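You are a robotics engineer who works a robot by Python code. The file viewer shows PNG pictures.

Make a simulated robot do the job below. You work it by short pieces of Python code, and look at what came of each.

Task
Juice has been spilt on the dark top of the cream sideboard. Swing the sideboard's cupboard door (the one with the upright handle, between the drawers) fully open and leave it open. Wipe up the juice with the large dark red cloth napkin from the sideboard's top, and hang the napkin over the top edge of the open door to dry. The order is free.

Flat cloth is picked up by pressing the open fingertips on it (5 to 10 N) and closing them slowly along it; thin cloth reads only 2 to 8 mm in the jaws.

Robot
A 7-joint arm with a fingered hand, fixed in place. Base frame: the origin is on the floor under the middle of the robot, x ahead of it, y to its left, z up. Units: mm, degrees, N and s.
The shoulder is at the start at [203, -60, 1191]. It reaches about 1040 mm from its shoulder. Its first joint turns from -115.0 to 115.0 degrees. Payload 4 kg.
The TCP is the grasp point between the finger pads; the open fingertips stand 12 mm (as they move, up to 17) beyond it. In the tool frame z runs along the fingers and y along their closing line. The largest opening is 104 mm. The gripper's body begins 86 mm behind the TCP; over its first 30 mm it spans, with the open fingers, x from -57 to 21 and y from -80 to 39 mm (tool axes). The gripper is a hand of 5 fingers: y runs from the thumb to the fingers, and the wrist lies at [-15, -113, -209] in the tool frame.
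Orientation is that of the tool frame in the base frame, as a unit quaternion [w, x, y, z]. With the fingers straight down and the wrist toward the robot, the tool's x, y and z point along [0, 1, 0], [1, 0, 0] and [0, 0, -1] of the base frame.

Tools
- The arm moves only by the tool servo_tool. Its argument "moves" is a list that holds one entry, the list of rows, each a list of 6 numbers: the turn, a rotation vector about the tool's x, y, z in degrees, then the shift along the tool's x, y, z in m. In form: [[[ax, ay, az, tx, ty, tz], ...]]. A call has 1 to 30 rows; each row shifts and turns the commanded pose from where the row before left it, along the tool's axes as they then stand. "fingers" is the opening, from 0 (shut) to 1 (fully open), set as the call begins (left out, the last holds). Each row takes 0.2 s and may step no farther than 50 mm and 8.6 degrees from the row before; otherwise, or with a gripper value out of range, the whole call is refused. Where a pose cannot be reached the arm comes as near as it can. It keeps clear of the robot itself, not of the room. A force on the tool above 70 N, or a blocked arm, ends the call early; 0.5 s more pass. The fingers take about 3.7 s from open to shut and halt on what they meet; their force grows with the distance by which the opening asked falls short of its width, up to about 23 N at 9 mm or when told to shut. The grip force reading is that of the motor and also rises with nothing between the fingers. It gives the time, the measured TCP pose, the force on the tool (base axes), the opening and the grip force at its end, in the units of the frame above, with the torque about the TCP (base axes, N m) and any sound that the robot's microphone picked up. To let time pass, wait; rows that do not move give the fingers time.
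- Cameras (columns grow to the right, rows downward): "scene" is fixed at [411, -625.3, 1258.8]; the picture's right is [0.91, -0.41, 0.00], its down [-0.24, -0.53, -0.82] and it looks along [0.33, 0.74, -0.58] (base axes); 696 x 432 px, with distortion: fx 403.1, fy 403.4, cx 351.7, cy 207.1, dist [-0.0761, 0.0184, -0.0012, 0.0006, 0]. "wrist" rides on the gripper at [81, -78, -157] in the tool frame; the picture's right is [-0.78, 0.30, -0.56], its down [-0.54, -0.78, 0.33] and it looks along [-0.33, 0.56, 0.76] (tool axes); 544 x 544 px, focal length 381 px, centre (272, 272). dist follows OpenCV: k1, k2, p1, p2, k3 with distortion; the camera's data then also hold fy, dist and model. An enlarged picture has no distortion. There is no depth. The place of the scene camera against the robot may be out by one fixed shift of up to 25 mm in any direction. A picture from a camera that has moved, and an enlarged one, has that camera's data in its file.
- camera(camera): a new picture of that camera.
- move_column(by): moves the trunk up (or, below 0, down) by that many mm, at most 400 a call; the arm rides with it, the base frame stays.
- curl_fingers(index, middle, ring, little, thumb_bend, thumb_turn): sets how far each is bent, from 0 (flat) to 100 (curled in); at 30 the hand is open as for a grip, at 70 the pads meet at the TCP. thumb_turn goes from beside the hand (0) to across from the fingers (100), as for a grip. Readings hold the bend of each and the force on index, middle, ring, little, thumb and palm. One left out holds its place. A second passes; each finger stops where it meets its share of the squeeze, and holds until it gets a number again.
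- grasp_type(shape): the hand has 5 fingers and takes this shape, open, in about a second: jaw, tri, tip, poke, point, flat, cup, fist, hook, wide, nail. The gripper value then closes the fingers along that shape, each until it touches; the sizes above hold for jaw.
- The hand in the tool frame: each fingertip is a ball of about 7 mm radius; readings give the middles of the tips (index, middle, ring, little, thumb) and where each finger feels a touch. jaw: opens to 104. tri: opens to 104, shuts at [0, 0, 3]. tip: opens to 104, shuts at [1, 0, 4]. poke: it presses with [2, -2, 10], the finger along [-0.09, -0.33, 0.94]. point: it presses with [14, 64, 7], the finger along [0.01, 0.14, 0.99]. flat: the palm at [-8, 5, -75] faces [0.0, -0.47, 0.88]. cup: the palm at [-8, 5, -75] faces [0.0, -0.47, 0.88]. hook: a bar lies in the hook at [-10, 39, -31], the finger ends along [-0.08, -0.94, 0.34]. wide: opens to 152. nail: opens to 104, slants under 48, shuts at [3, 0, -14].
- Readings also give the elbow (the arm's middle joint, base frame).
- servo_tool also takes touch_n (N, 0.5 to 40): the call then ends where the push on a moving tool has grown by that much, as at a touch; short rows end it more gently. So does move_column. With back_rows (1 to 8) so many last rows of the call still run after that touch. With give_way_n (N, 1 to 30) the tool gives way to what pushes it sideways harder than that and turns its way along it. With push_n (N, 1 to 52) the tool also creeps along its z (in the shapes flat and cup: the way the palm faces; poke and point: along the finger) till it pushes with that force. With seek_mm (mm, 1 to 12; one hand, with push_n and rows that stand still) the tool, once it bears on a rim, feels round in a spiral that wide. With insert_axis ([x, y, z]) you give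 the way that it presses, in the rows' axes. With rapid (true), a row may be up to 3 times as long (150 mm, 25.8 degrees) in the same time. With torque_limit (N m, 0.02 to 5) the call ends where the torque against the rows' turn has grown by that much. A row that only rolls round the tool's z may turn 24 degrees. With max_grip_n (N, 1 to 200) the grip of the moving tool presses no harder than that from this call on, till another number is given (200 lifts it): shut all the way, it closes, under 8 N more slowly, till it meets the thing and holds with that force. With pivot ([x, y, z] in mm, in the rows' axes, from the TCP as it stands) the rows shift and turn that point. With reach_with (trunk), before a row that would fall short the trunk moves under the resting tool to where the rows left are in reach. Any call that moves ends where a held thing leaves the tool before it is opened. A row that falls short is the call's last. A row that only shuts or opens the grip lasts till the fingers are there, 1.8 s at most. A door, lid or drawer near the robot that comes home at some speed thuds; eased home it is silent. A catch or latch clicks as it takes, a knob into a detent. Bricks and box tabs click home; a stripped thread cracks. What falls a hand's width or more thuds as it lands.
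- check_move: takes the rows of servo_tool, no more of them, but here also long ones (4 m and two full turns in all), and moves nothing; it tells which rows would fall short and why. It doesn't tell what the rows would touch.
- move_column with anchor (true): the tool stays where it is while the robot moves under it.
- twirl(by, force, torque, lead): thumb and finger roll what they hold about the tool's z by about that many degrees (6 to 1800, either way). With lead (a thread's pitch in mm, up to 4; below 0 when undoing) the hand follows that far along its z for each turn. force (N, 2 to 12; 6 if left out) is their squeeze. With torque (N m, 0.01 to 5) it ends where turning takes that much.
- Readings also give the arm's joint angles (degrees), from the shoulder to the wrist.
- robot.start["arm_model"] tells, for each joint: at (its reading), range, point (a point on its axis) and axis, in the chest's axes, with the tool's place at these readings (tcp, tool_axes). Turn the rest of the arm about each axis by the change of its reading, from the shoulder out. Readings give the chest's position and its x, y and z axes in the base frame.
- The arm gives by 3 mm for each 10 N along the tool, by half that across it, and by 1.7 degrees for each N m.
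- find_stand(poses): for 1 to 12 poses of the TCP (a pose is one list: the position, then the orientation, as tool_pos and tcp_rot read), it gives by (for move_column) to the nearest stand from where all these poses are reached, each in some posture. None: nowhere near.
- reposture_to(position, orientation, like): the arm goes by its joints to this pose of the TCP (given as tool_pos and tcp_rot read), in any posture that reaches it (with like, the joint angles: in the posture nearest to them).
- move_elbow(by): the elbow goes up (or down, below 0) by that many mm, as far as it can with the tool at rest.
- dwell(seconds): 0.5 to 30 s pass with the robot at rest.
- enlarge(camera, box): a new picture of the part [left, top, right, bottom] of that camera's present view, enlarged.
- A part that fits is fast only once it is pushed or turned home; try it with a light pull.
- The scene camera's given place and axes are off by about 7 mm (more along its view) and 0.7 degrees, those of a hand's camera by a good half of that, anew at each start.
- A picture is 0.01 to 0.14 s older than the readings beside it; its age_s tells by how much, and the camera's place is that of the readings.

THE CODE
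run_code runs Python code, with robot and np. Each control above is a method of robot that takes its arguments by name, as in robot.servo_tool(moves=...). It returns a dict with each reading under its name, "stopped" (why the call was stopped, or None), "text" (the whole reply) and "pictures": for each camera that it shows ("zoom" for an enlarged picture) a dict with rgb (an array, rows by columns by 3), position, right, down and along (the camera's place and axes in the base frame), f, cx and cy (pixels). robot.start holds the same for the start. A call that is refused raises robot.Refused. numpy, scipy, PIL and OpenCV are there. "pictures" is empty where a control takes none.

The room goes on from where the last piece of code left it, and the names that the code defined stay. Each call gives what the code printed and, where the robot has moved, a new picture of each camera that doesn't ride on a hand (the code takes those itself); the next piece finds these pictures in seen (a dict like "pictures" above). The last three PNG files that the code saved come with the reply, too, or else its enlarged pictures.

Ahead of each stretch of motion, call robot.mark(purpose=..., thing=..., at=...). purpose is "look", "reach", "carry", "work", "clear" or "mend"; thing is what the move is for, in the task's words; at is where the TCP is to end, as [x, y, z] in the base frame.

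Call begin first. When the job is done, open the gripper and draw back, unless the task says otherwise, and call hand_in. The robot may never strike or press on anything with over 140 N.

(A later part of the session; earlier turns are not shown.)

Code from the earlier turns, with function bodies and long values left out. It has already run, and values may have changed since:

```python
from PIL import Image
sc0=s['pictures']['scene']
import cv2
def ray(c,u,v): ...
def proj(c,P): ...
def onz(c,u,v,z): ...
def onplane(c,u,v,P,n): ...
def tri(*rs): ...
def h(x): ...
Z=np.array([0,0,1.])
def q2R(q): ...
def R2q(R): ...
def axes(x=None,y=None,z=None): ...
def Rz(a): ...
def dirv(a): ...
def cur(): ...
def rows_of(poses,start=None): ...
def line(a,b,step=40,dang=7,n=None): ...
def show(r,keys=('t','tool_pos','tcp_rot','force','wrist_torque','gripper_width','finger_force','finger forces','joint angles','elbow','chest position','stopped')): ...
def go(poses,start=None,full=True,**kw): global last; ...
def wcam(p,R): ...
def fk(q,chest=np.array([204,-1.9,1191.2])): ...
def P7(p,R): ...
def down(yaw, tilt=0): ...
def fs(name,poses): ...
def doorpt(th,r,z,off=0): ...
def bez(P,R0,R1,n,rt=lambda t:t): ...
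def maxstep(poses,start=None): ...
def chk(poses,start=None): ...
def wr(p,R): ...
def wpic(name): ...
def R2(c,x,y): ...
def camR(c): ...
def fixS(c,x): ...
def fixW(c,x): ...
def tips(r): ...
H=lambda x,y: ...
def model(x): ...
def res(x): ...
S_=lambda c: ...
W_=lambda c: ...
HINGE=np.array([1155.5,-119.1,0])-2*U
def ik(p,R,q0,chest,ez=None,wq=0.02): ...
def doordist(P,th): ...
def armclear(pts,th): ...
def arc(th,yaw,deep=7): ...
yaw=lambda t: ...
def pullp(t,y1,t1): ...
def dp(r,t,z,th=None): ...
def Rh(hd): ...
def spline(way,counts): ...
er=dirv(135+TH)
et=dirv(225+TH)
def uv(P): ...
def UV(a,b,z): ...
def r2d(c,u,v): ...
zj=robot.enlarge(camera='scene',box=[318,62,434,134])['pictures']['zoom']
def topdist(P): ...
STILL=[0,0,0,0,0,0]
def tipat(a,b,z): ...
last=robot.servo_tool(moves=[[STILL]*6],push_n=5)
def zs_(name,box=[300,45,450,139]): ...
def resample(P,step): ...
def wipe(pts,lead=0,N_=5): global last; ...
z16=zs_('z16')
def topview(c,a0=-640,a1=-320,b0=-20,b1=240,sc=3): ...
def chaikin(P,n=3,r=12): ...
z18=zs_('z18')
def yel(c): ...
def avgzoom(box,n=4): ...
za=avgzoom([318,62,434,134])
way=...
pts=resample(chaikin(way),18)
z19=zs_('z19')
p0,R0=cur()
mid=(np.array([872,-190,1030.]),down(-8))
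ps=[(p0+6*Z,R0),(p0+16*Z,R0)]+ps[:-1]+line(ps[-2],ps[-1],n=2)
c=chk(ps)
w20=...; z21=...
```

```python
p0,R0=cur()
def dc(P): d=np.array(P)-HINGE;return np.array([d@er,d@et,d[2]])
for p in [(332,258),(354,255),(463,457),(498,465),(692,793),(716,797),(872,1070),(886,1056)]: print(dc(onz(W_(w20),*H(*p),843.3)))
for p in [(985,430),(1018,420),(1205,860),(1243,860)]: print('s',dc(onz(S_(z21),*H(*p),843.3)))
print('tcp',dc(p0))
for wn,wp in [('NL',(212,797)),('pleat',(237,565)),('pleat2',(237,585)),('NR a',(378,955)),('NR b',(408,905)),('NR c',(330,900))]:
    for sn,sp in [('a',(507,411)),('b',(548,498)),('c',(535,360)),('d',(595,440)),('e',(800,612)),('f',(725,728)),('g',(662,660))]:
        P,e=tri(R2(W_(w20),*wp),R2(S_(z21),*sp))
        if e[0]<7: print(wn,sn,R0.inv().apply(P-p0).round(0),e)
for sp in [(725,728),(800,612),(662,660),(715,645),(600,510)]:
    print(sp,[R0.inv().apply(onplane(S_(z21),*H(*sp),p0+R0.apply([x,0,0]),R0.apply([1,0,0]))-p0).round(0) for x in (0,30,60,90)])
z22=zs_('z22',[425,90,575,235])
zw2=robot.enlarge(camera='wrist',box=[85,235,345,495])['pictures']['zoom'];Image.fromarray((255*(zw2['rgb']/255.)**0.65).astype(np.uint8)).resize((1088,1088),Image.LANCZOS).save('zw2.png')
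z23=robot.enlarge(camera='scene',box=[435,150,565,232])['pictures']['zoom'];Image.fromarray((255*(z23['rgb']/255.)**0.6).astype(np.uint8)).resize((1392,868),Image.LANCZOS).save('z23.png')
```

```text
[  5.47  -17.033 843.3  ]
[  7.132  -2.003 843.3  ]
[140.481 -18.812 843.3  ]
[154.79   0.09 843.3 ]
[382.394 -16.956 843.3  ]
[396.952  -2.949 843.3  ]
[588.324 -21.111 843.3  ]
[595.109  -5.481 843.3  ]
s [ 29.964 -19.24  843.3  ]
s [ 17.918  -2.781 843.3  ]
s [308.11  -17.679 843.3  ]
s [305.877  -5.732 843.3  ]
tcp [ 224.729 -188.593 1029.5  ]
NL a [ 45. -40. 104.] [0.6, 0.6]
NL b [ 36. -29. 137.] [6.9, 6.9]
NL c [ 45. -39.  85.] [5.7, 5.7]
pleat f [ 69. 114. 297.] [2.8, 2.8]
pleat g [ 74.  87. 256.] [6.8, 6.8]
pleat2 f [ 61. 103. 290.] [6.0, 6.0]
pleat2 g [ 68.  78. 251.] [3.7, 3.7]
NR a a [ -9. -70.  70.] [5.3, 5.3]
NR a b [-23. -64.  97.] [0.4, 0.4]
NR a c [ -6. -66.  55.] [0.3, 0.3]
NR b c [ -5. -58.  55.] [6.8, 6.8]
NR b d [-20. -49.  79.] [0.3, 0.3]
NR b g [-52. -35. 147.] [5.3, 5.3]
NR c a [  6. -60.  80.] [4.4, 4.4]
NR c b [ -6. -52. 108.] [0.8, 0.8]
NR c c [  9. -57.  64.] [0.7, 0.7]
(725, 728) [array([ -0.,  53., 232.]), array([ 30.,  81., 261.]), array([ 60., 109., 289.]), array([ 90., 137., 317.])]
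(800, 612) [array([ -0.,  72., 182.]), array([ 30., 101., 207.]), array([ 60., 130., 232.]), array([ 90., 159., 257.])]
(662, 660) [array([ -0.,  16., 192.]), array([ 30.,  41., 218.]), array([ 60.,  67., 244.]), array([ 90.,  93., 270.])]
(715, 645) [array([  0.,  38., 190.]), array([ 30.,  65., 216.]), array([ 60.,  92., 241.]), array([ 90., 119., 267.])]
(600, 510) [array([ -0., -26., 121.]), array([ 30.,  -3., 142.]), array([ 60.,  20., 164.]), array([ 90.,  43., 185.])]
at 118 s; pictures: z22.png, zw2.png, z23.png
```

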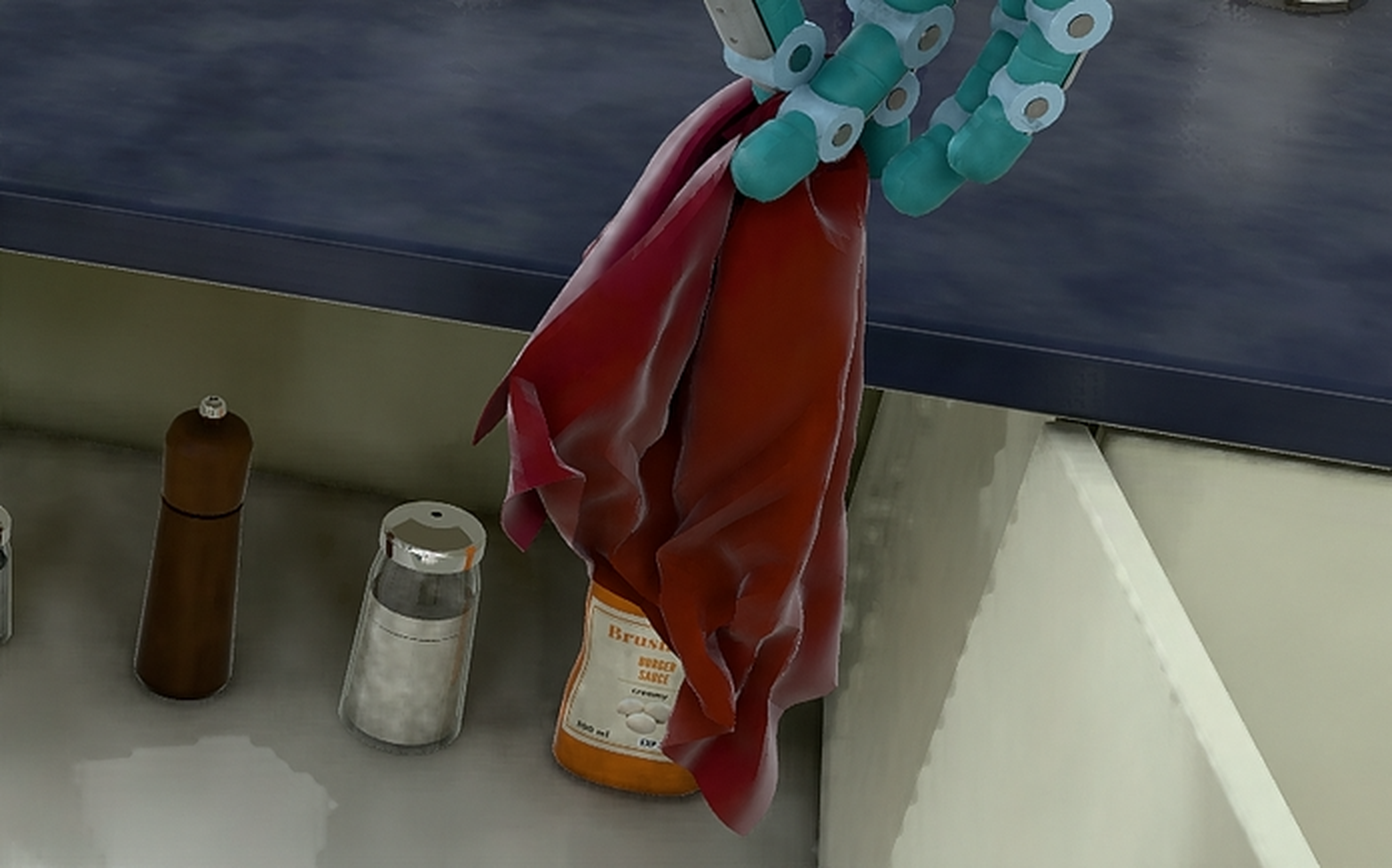

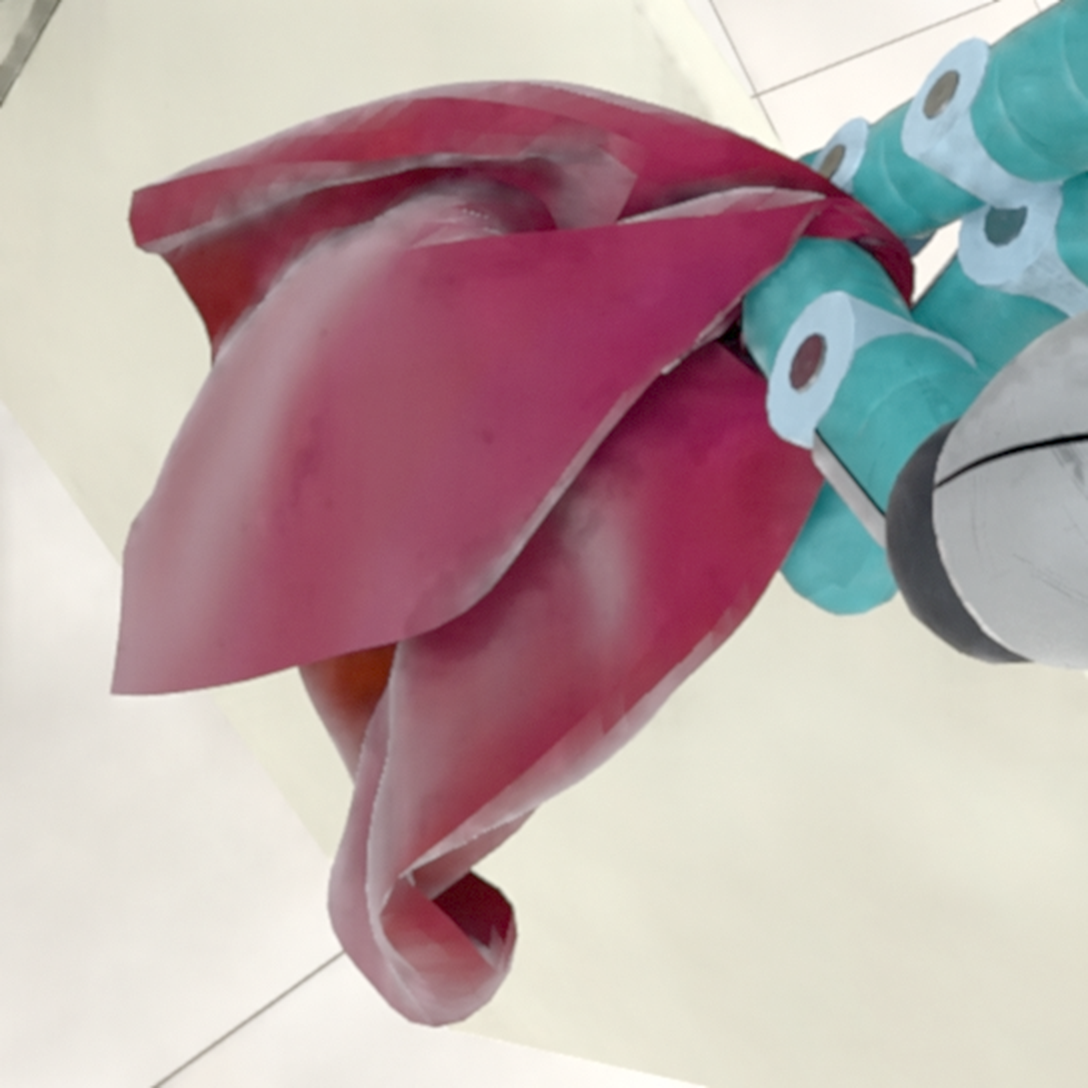

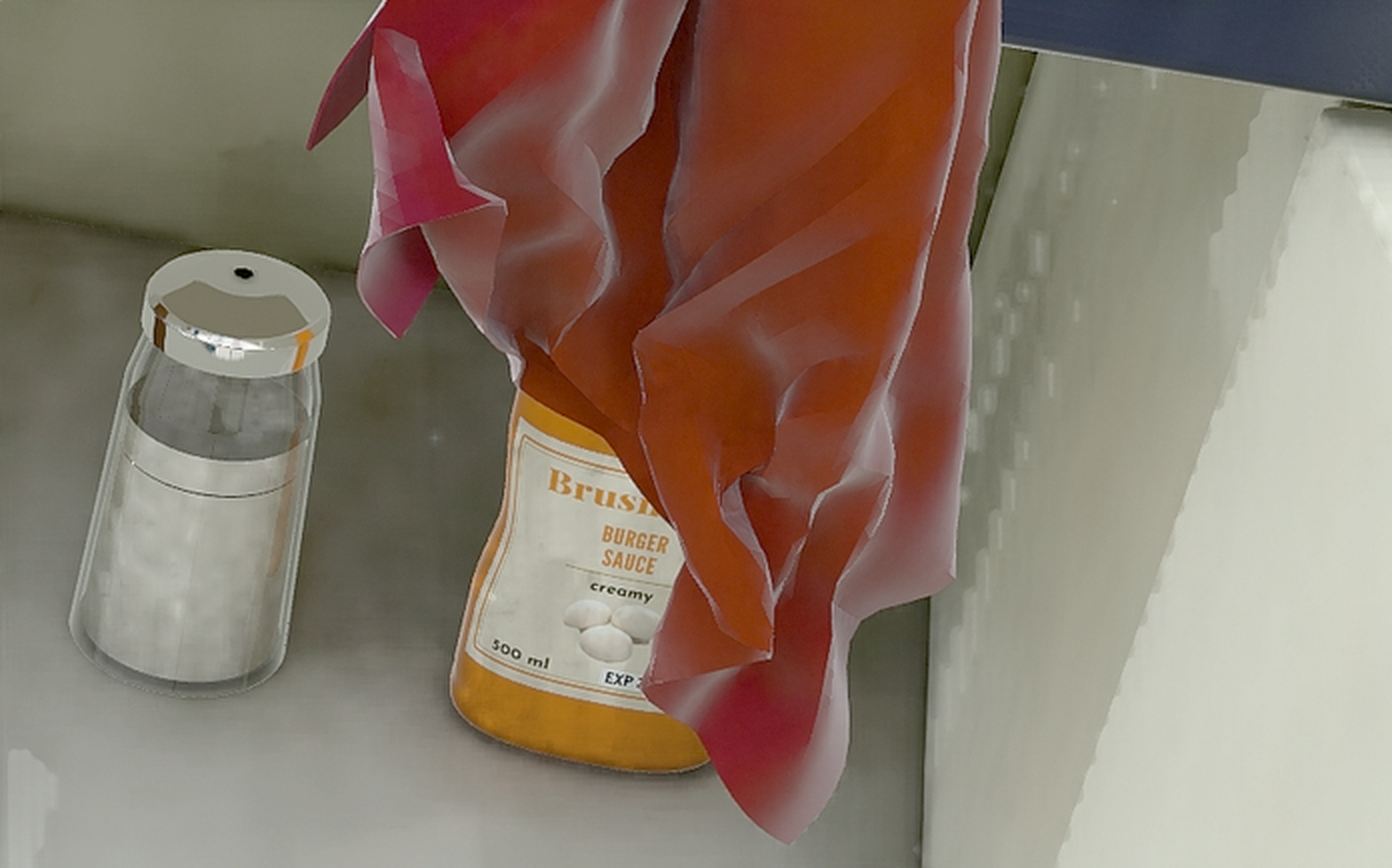

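```python
RH=down(-13);PIN=np.array([8,26,0])
def pin(r,t,z,R=None):
    R=RH if R is None else R
    return (dp(r,t,z)-R.apply(PIN),R)
p0,R0=cur();print(dc(p0+R0.apply(PIN)))
way=[(p0,R0),pin(275,-75,1074),pin(315,0,1076),pin(320,32,1045),pin(320,30,1000),pin(320,14,968)]
ps=spline(way,[5,4,3,3,3]);c=chk(ps);print(maxstep(ps),c)
for p,R in ps: print(dc(p+R.apply(PIN)).round(0),dc(p+R.apply([-25,30,208])).round(0),dc(p+R.apply([71,75,205])).round(0),dc(p+R.apply([45,-40,104])).round(0))
if c.startswith('every'):
    robot.mark(purpose='carry',thing='dark red cloth napkin',at=[float(v) for v in pin(320,-55,862)[0]])
    go(ps,full=False);print(dc(cur()[0]+cur()[1].apply(PIN)))
    w24=wpic('w24');z24=zs_('z24',[456,160,696,340])
```

```text
[ 205.948 -168.915 1029.264]
(np.float64(0.9), np.float64(25.0)) every row is in reach
[ 220. -151. 1040.] [ 251. -132.  832.] [ 145. -133.  834.] [ 217. -226.  936.]
[ 234. -132. 1050.] [ 264. -115.  842.] [ 158. -114.  844.] [ 229. -208.  946.]
[ 248. -114. 1059.] [278. -96. 851.] [172. -94. 854.] [ 241. -189.  955.]
[ 262.  -95. 1067.] [291. -78. 860.] [185. -74. 862.] [ 254. -170.  963.]
[ 275.  -75. 1074.] [304. -59. 866.] [198. -53. 869.] [ 265. -150.  970.]
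[ 288.  -55. 1079.] [317. -39. 871.] [211. -33. 874.] [ 278. -130.  975.]
[ 299.  -36. 1081.] [328. -19. 873.] [222. -14. 876.] [ 289. -111.  977.]
[ 308.  -17. 1080.] [337.  -1. 872.] [232.   5. 875.] [299. -92. 976.]
[ 315.    0. 1076.] [344.  16. 868.] [238.  22. 871.] [305. -75. 972.]
[ 319.   14. 1069.] [348.  30. 861.] [242.  36. 864.] [309. -61. 965.]
[ 320.   25. 1058.] [349.  41. 850.] [243.  47. 853.] [310. -50. 954.]
[ 320.   32. 1045.] [349.  48. 837.] [243.  54. 840.] [310. -43. 941.]
[ 320.   34. 1030.] [349.  51. 822.] [243.  56. 825.] [310. -41. 926.]
[ 320.   33. 1014.] [349.  49. 806.] [243.  55. 809.] [310. -42. 910.]
[ 320.   30. 1000.] [349.  46. 792.] [243.  52. 795.] [310. -45. 896.]
[320.  25. 988.] [349.  41. 780.] [243.  47. 783.] [310. -50. 884.]
[320.  20. 977.] [349.  36. 769.] [243.  42. 772.] [310. -55. 873.]
[320.  14. 968.] [349.  30. 760.] [243.  36. 763.] [310. -61. 864.]
t: 123.0; tool_pos: [956.5, -388.8, 967.9]; tcp_rot: [0.0, 0.783, 0.623, -0.001]; force: [-0.2, -0.9, 0.1]; wrist_torque: [-0.02, 0.02, -0.01]; gripper_width: 22.3; finger_force: 22.8; finger forces: [0.0, 0.1, 0.0, 0.0, 0.0, 0.0]; joint angles: [59.2, 60.3, 70.7, 69.1, 111.7, -49.7, -158.7]; elbow: [465.0, -364.0, 1189.3]; chest position: [241.2, -1.1, 991.8]; stopped: None
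[318.251  14.757 967.855]
at 123 s; pictures: scene, w24.png, z24.png
```

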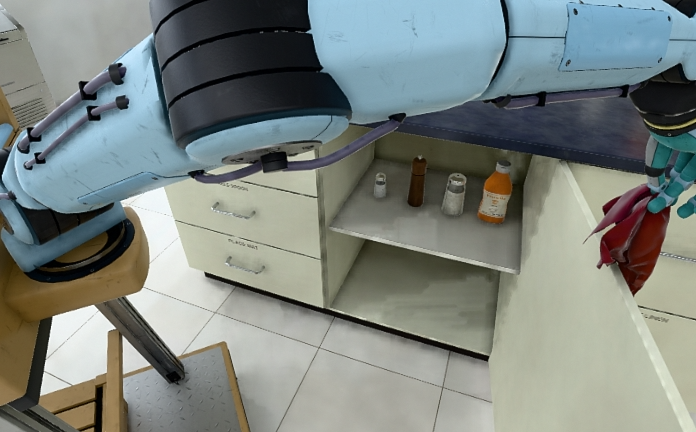

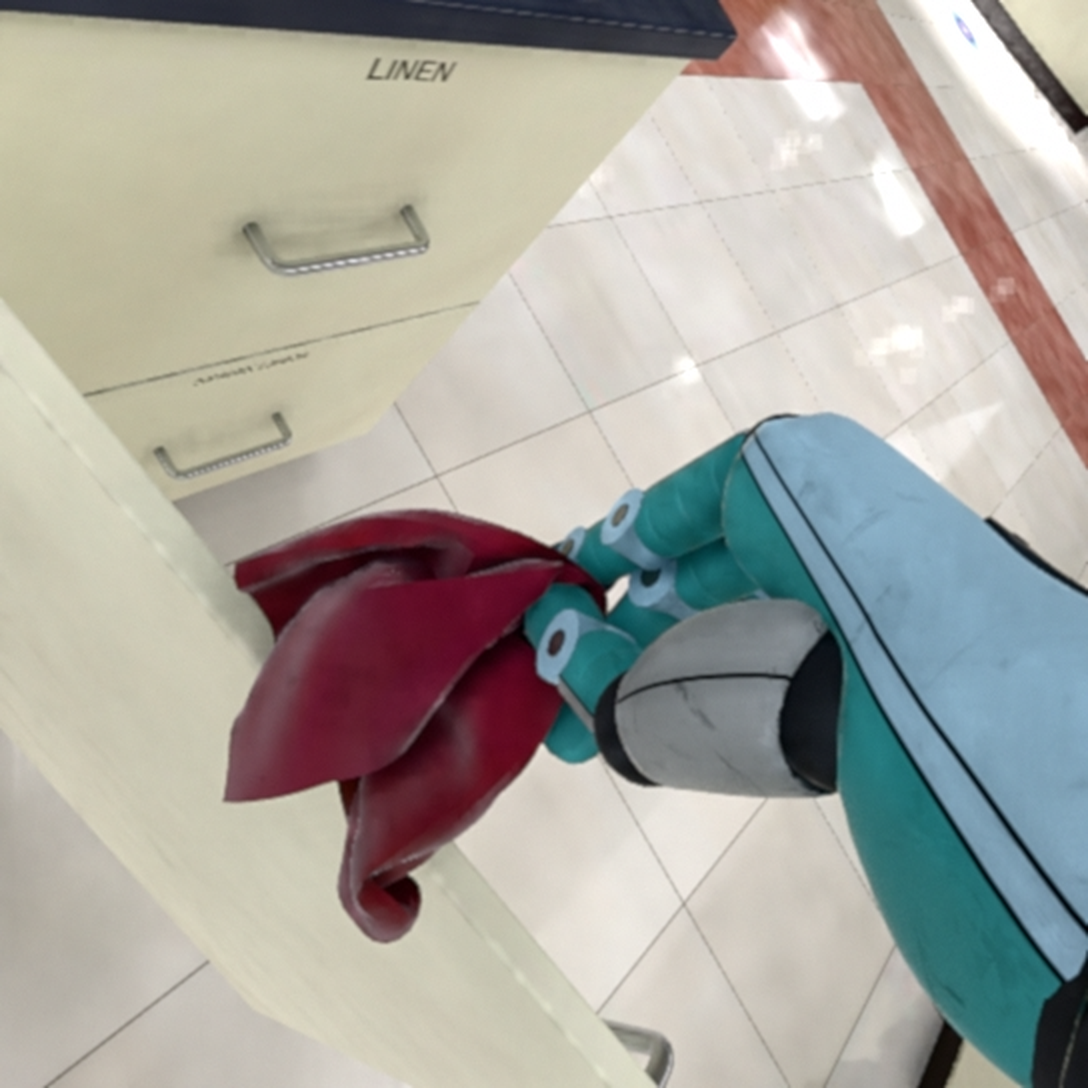

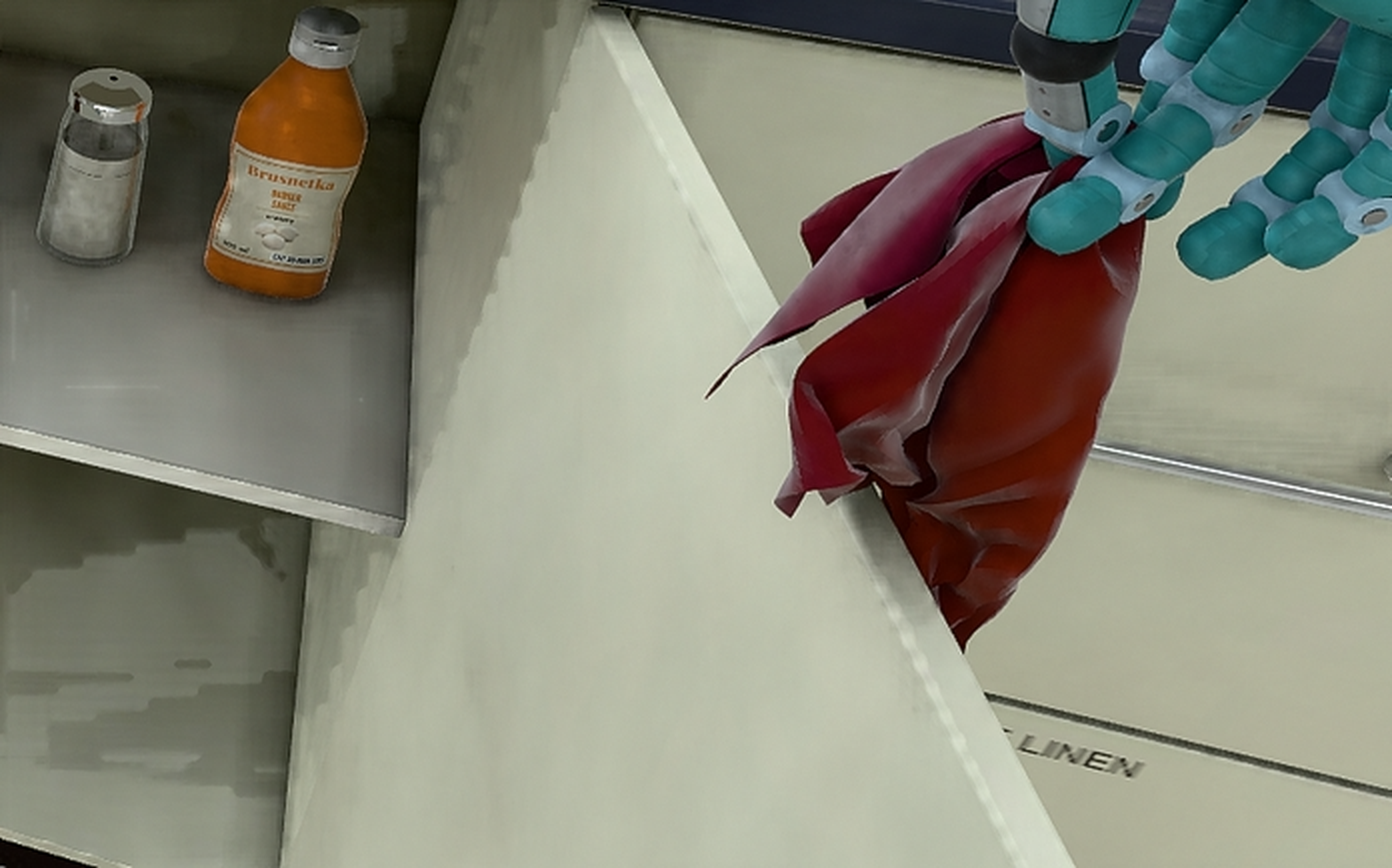

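```python
for a,b in [((237,565),(802,222)),((238,588),(812,265)),((225,800),(706,398))]:
    P,e=tri(R2(W_(w24),*a),R2(S_(z24),*b));print(dc(P),e)
p0,R0=cur()
way=[(p0,R0),pin(319,-22,962),pin(319,-44,938),pin(319,-52,898)]
ps=spline(way,[4,3,4]);c=chk(ps);print(maxstep(ps),c)
go(ps,full=False);print(dc(cur()[0]+cur()[1].apply(PIN)))
w25=wpic('w25');z25=zs_('z25',[476,190,696,340])
```

```text
[258.347 -24.447 901.728] [2.1, 2.1]
[263.381 -20.799 887.935] [0.4, 0.4]
[312.762 -58.99  864.865] [0.7, 0.7]
(np.float64(0.0), np.float64(11.2)) every row is in reach
t: 126.2; tool_pos: [900.6, -350.4, 898.1]; tcp_rot: [0.0, 0.783, 0.622, -0.001]; force: [0.4, -1.1, -0.4]; wrist_torque: [0.0, 0.02, 0.03]; gripper_width: 22.3; finger_force: 23.2; finger forces: [0.0, 0.0, 0.1, 0.0, 0.0, 0.0]; joint angles: [65.3, 56.3, 66.1, 89.9, 102.7, -38.2, -141.9]; elbow: [426.4, -373.7, 1216.3]; chest position: [241.2, -1.1, 991.8]; stopped: None
[318.892 -53.032 898.055]
at 127 s; pictures: scene, w25.png, z25.png
```

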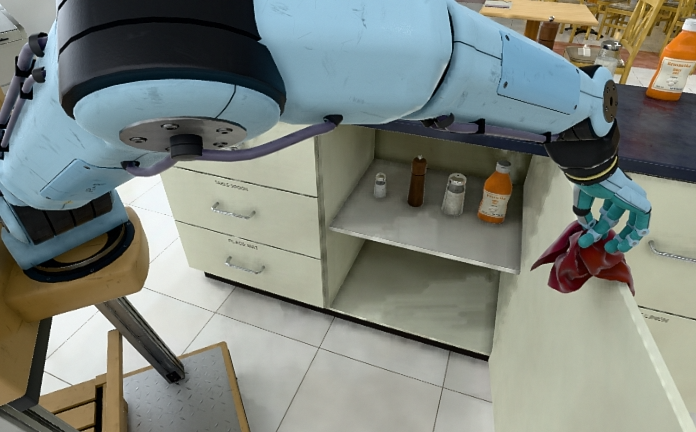

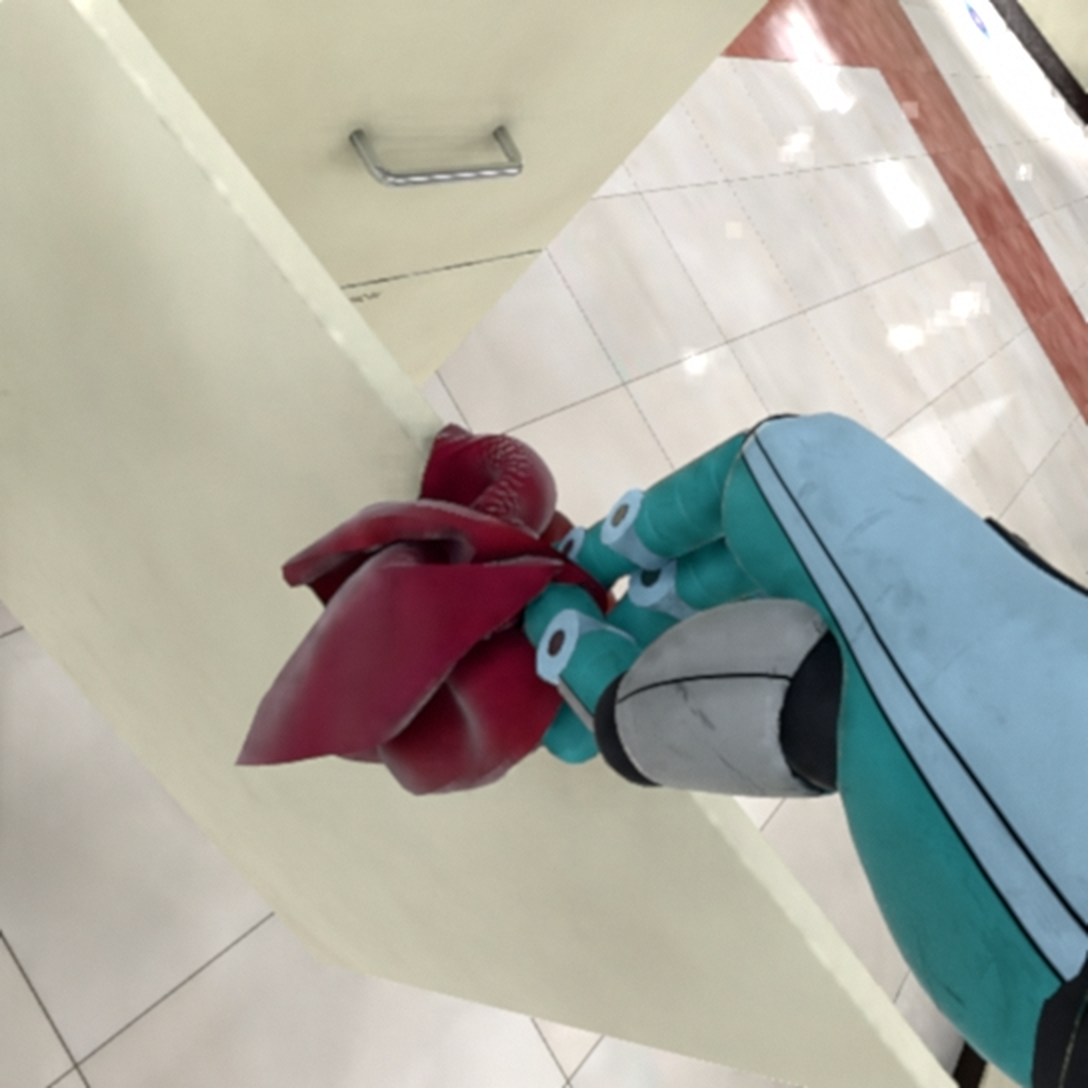

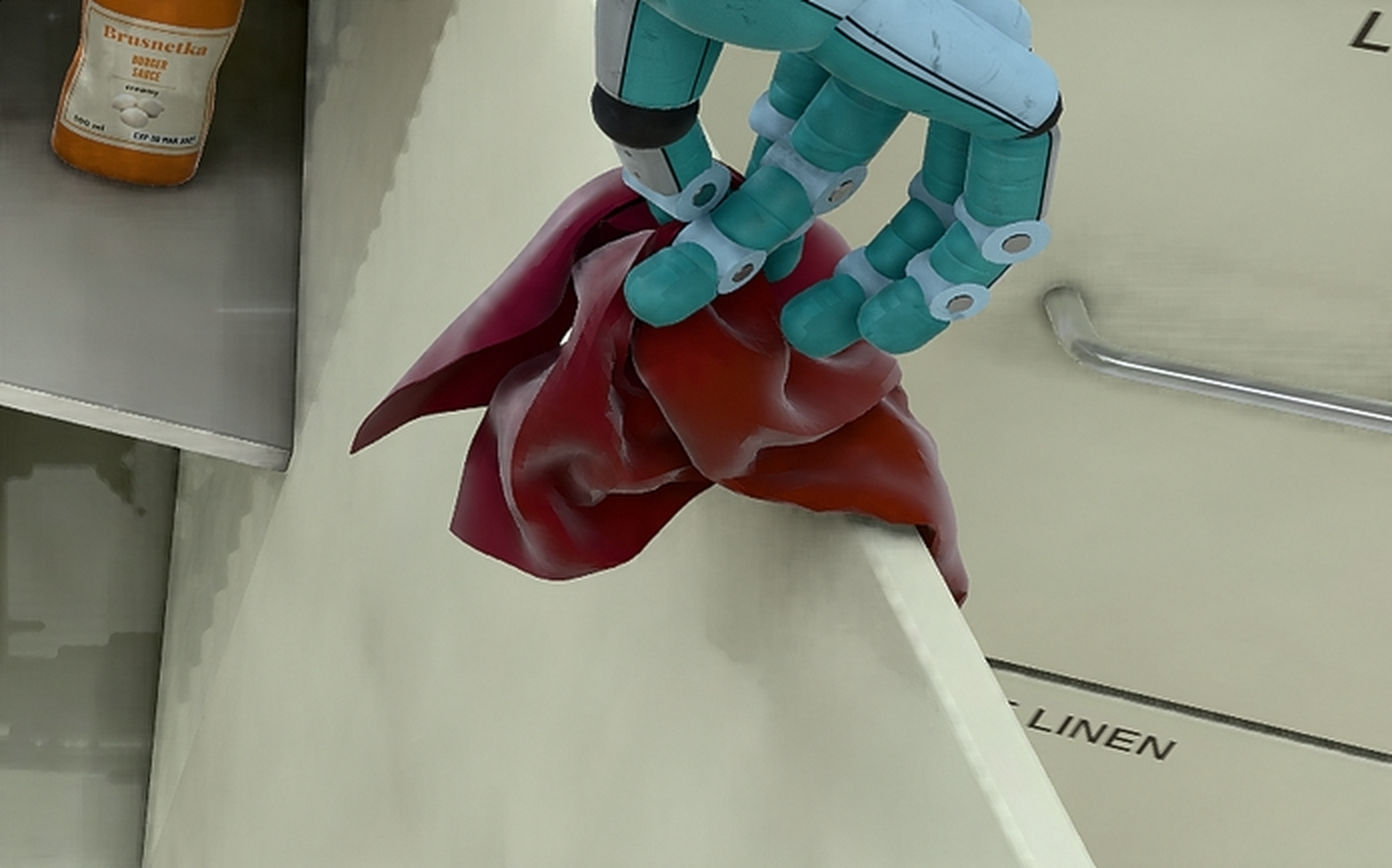

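```python
p0,R0=cur()
way=[(p0,R0),pin(319,-36,924),pin(319,-6,935),pin(319,8,916),pin(319,4,884)]
ps=spline(way,[3,3,2,4]);c=chk(ps);print(maxstep(ps),c)
robot.mark(purpose='carry',thing='dark red cloth napkin',at=[float(v) for v in pin(319,-12,866)[0]])
go(ps,full=False);print(dc(cur()[0]+cur()[1].apply(PIN)))
w26=wpic('w26');z26=zs_('z26',[476,190,696,340])
```

```text
(np.float64(0.0), np.float64(12.4)) every row is in reach
t: 132.3; tool_pos: [946.4, -384.4, 883.9]; tcp_rot: [0.0, 0.783, 0.623, -0.001]; force: [0.3, -0.5, -0.9]; wrist_torque: [-0.04, -0.02, 0.0]; gripper_width: 22.3; finger_force: 23.0; finger forces: [0.1, 0.1, 0.0, 0.0, 0.1, 0.0]; joint angles: [60.5, 63.3, 66.1, 76.8, 104.6, -41.6, -150.9]; elbow: [462.0, -377.4, 1169.3]; chest position: [241.2, -1.1, 991.8]; stopped: None
[320.44    3.96  883.855]
at 133 s; pictures: scene, w26.png, z26.png
```

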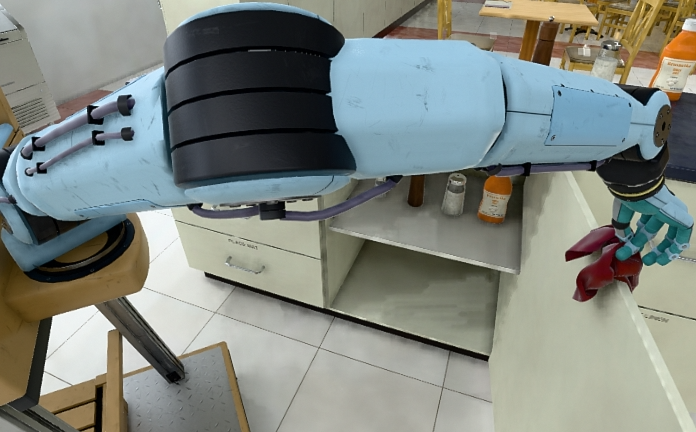

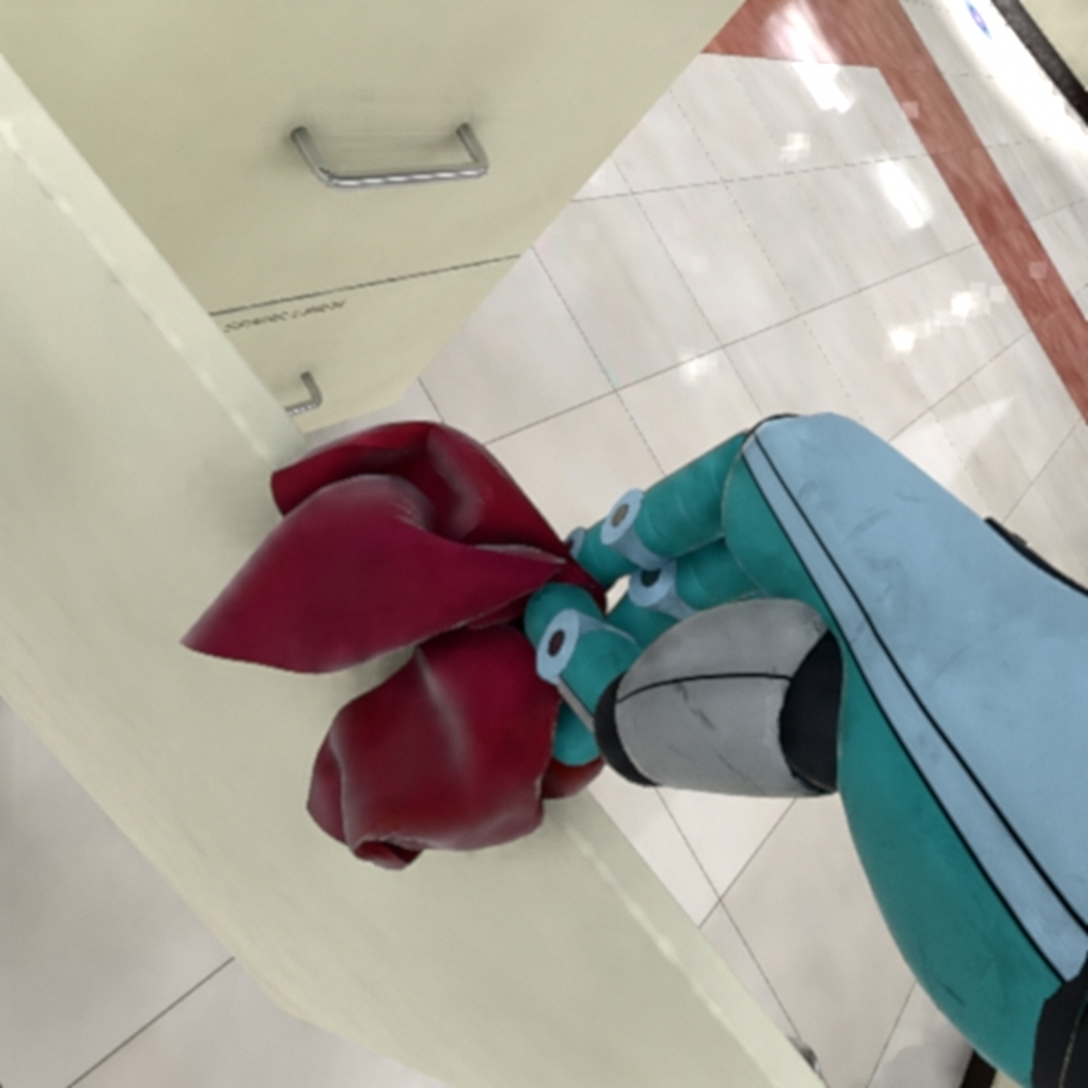

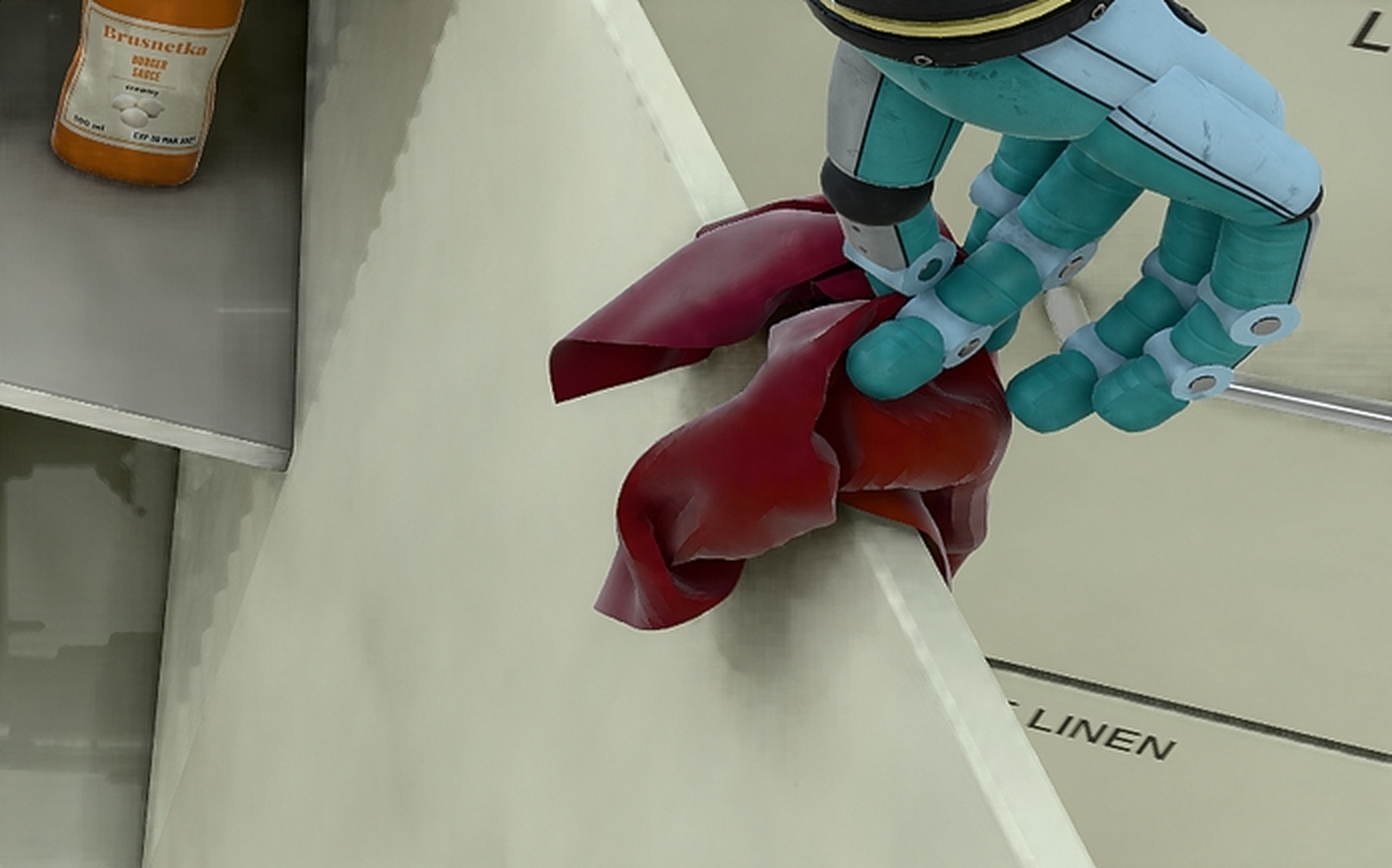

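```python
p0,R0=cur()
way=[(p0,R0),pin(320,-18,882),pin(320,-36,868)]
ps=spline(way,[3,3])
robot.mark(purpose='carry',thing='dark red cloth napkin',at=[float(v) for v in ps[-1][0]])
go(ps,full=False);print(dc(cur()[0]+cur()[1].apply(PIN)))
w27=wpic('w27');z27=zs_('z27',[476,190,696,340])
```

```text
t: 134.3; tool_pos: [915.2, -361.5, 867.6]; tcp_rot: [-0.001, 0.783, 0.622, 0.003]; force: [0.9, 0.6, 0.2]; wrist_torque: [-0.02, 0.01, 0.0]; gripper_width: 22.3; finger_force: 23.1; finger forces: [0.0, 0.1, 0.0, 0.0, 0.0, 0.0]; joint angles: [63.2, 59.4, 63.3, 87.0, 101.5, -36.2, -142.4]; elbow: [438.8, -377.9, 1194.3]; chest position: [241.1, -1.1, 992.1]; stopped: None
[319.611 -34.706 867.704]
at 135 s; pictures: scene, w27.png, z27.png
```

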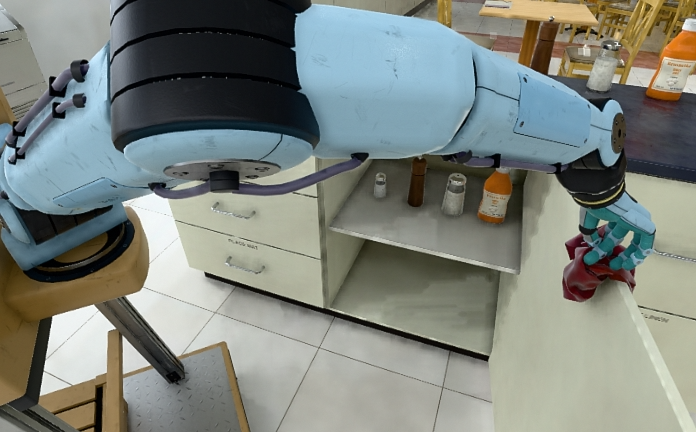

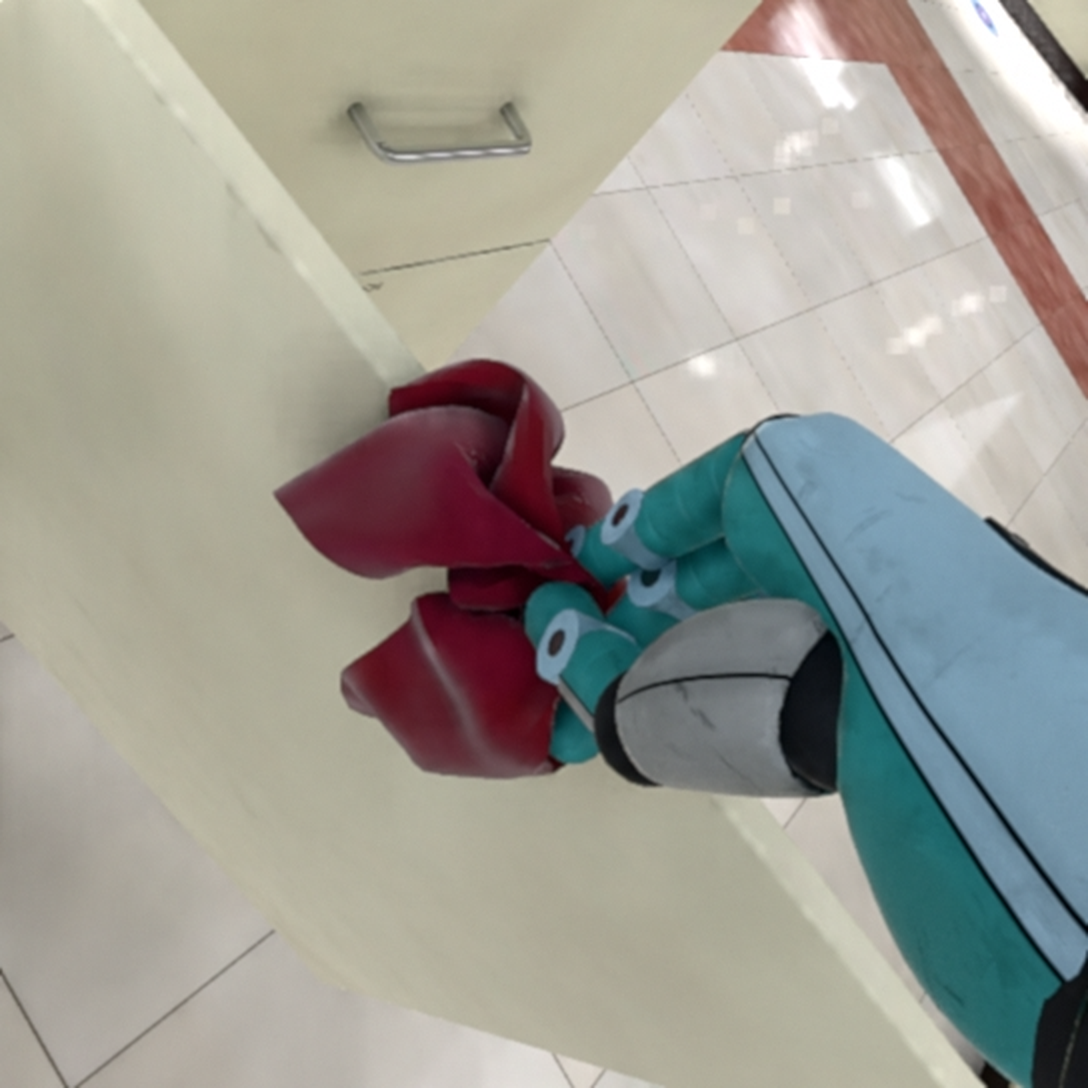

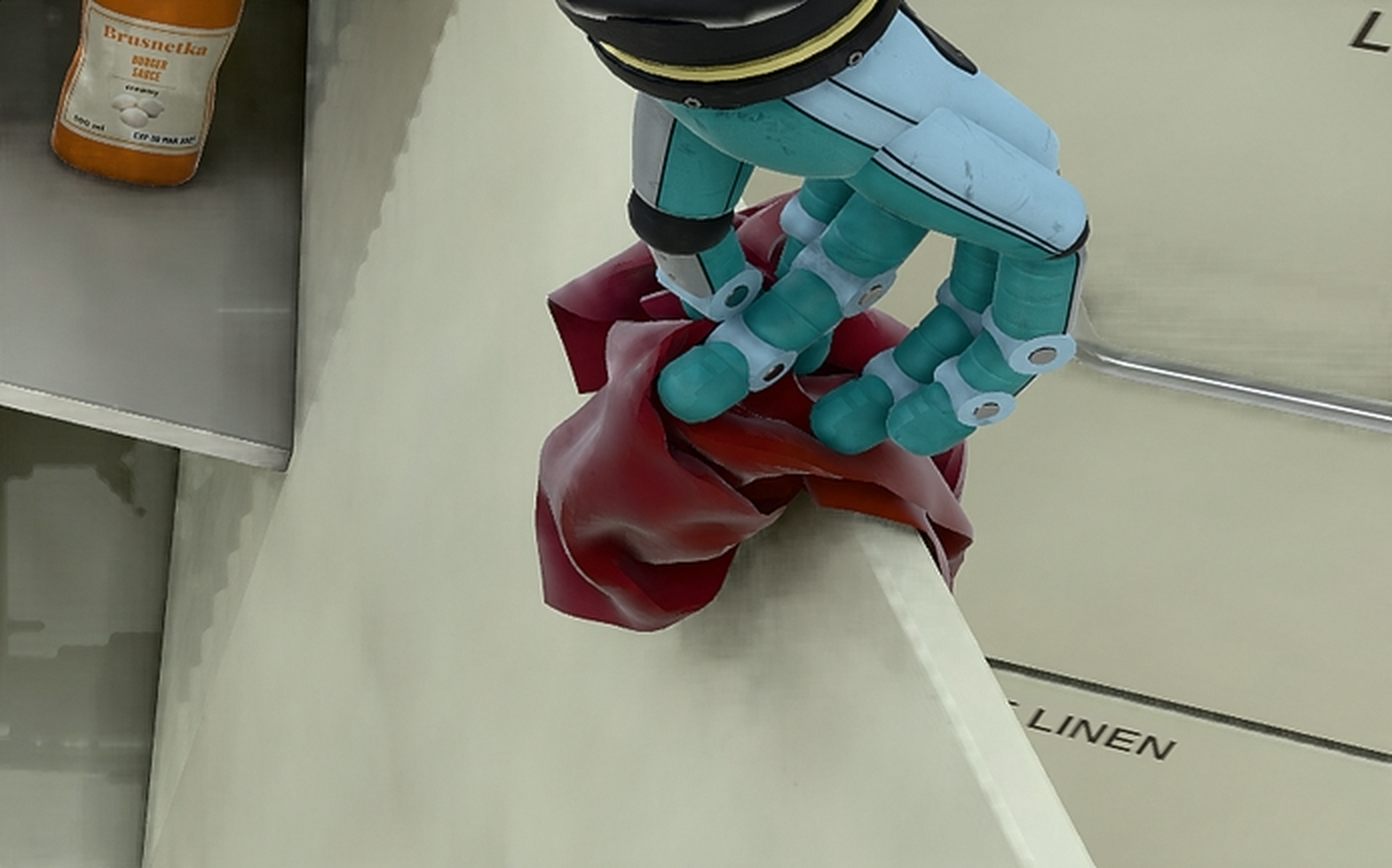

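```python
ps=line(cur(),pin(321,-48,863),n=3)
go(ps,full=False)
z28=zs_('z28',[476,190,696,340])
robot.mark(purpose='clear',thing='dark red cloth napkin',at=[float(v) for v in cur()[0]])
last=robot.servo_tool(moves=[[STILL]*3],fingers=0.55);print(last['text'])
w29=wpic('w29');z29=zs_('z29',[476,190,696,340])
```

```text
t: 135.7; tool_pos: [902.8, -354.2, 864.2]; tcp_rot: [0.0, 0.783, 0.623, -0.002]; force: [0.6, -1.0, -1.1]; wrist_torque: [0.0, -0.02, 0.0]; gripper_width: 22.3; finger_force: 22.9; finger forces: [0.0, 0.0, 0.0, 0.1, 0.0, 0.0]; joint angles: [63.9, 57.9, 62.4, 90.2, 99.7, -35.0, -139.3]; elbow: [432.1, -377.7, 1202.4]; chest position: [241.1, -1.1, 992.2]; stopped: None
t: 137.8
tool_pos: [902.7, -354.1, 864.2]
tcp_rot: [0.0, 0.783, 0.623, -0.002]
force: [1.1, 0.0, -0.1]
mean force: [-0.17, 0.15, 0.05]
wrist_torque: [-0.01, 0.02, -0.03]
gripper_width: 58.4
finger_force: 0.2
shape: jaw
bend: [48.0, 47.0, 48.0, 48.0, 48.0, 100.0]
finger forces: [0.0, 0.0, 0.1, 0.1, 0.0, 0.0]
fingertips: [[6.4, 36.2, 4.1], [-12.2, 37.4, 3.5], [-27.0, 36.0, 0.5], [-41.9, 38.2, -11.9], [0.0, -37.5, 2.7]]
joint angles: [63.9, 57.9, 62.5, 90.2, 99.7, -35.0, -139.4]
elbow: [432.1, -377.7, 1202.4]
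joints allow a turn about the tool's z of: [140.0, -20.0]
trunk travel left (down, up): [-527.0, 383.0]
chest position: [241.1, -1.1, 992.1]
chest axes: [[1.0, 0.0, -0.0011], [0.0, 1.0, 0.001], [0.0011, -0.001, 1.0]]
at 138 s; pictures: scene, z28.png, w29.png, z29.png
```

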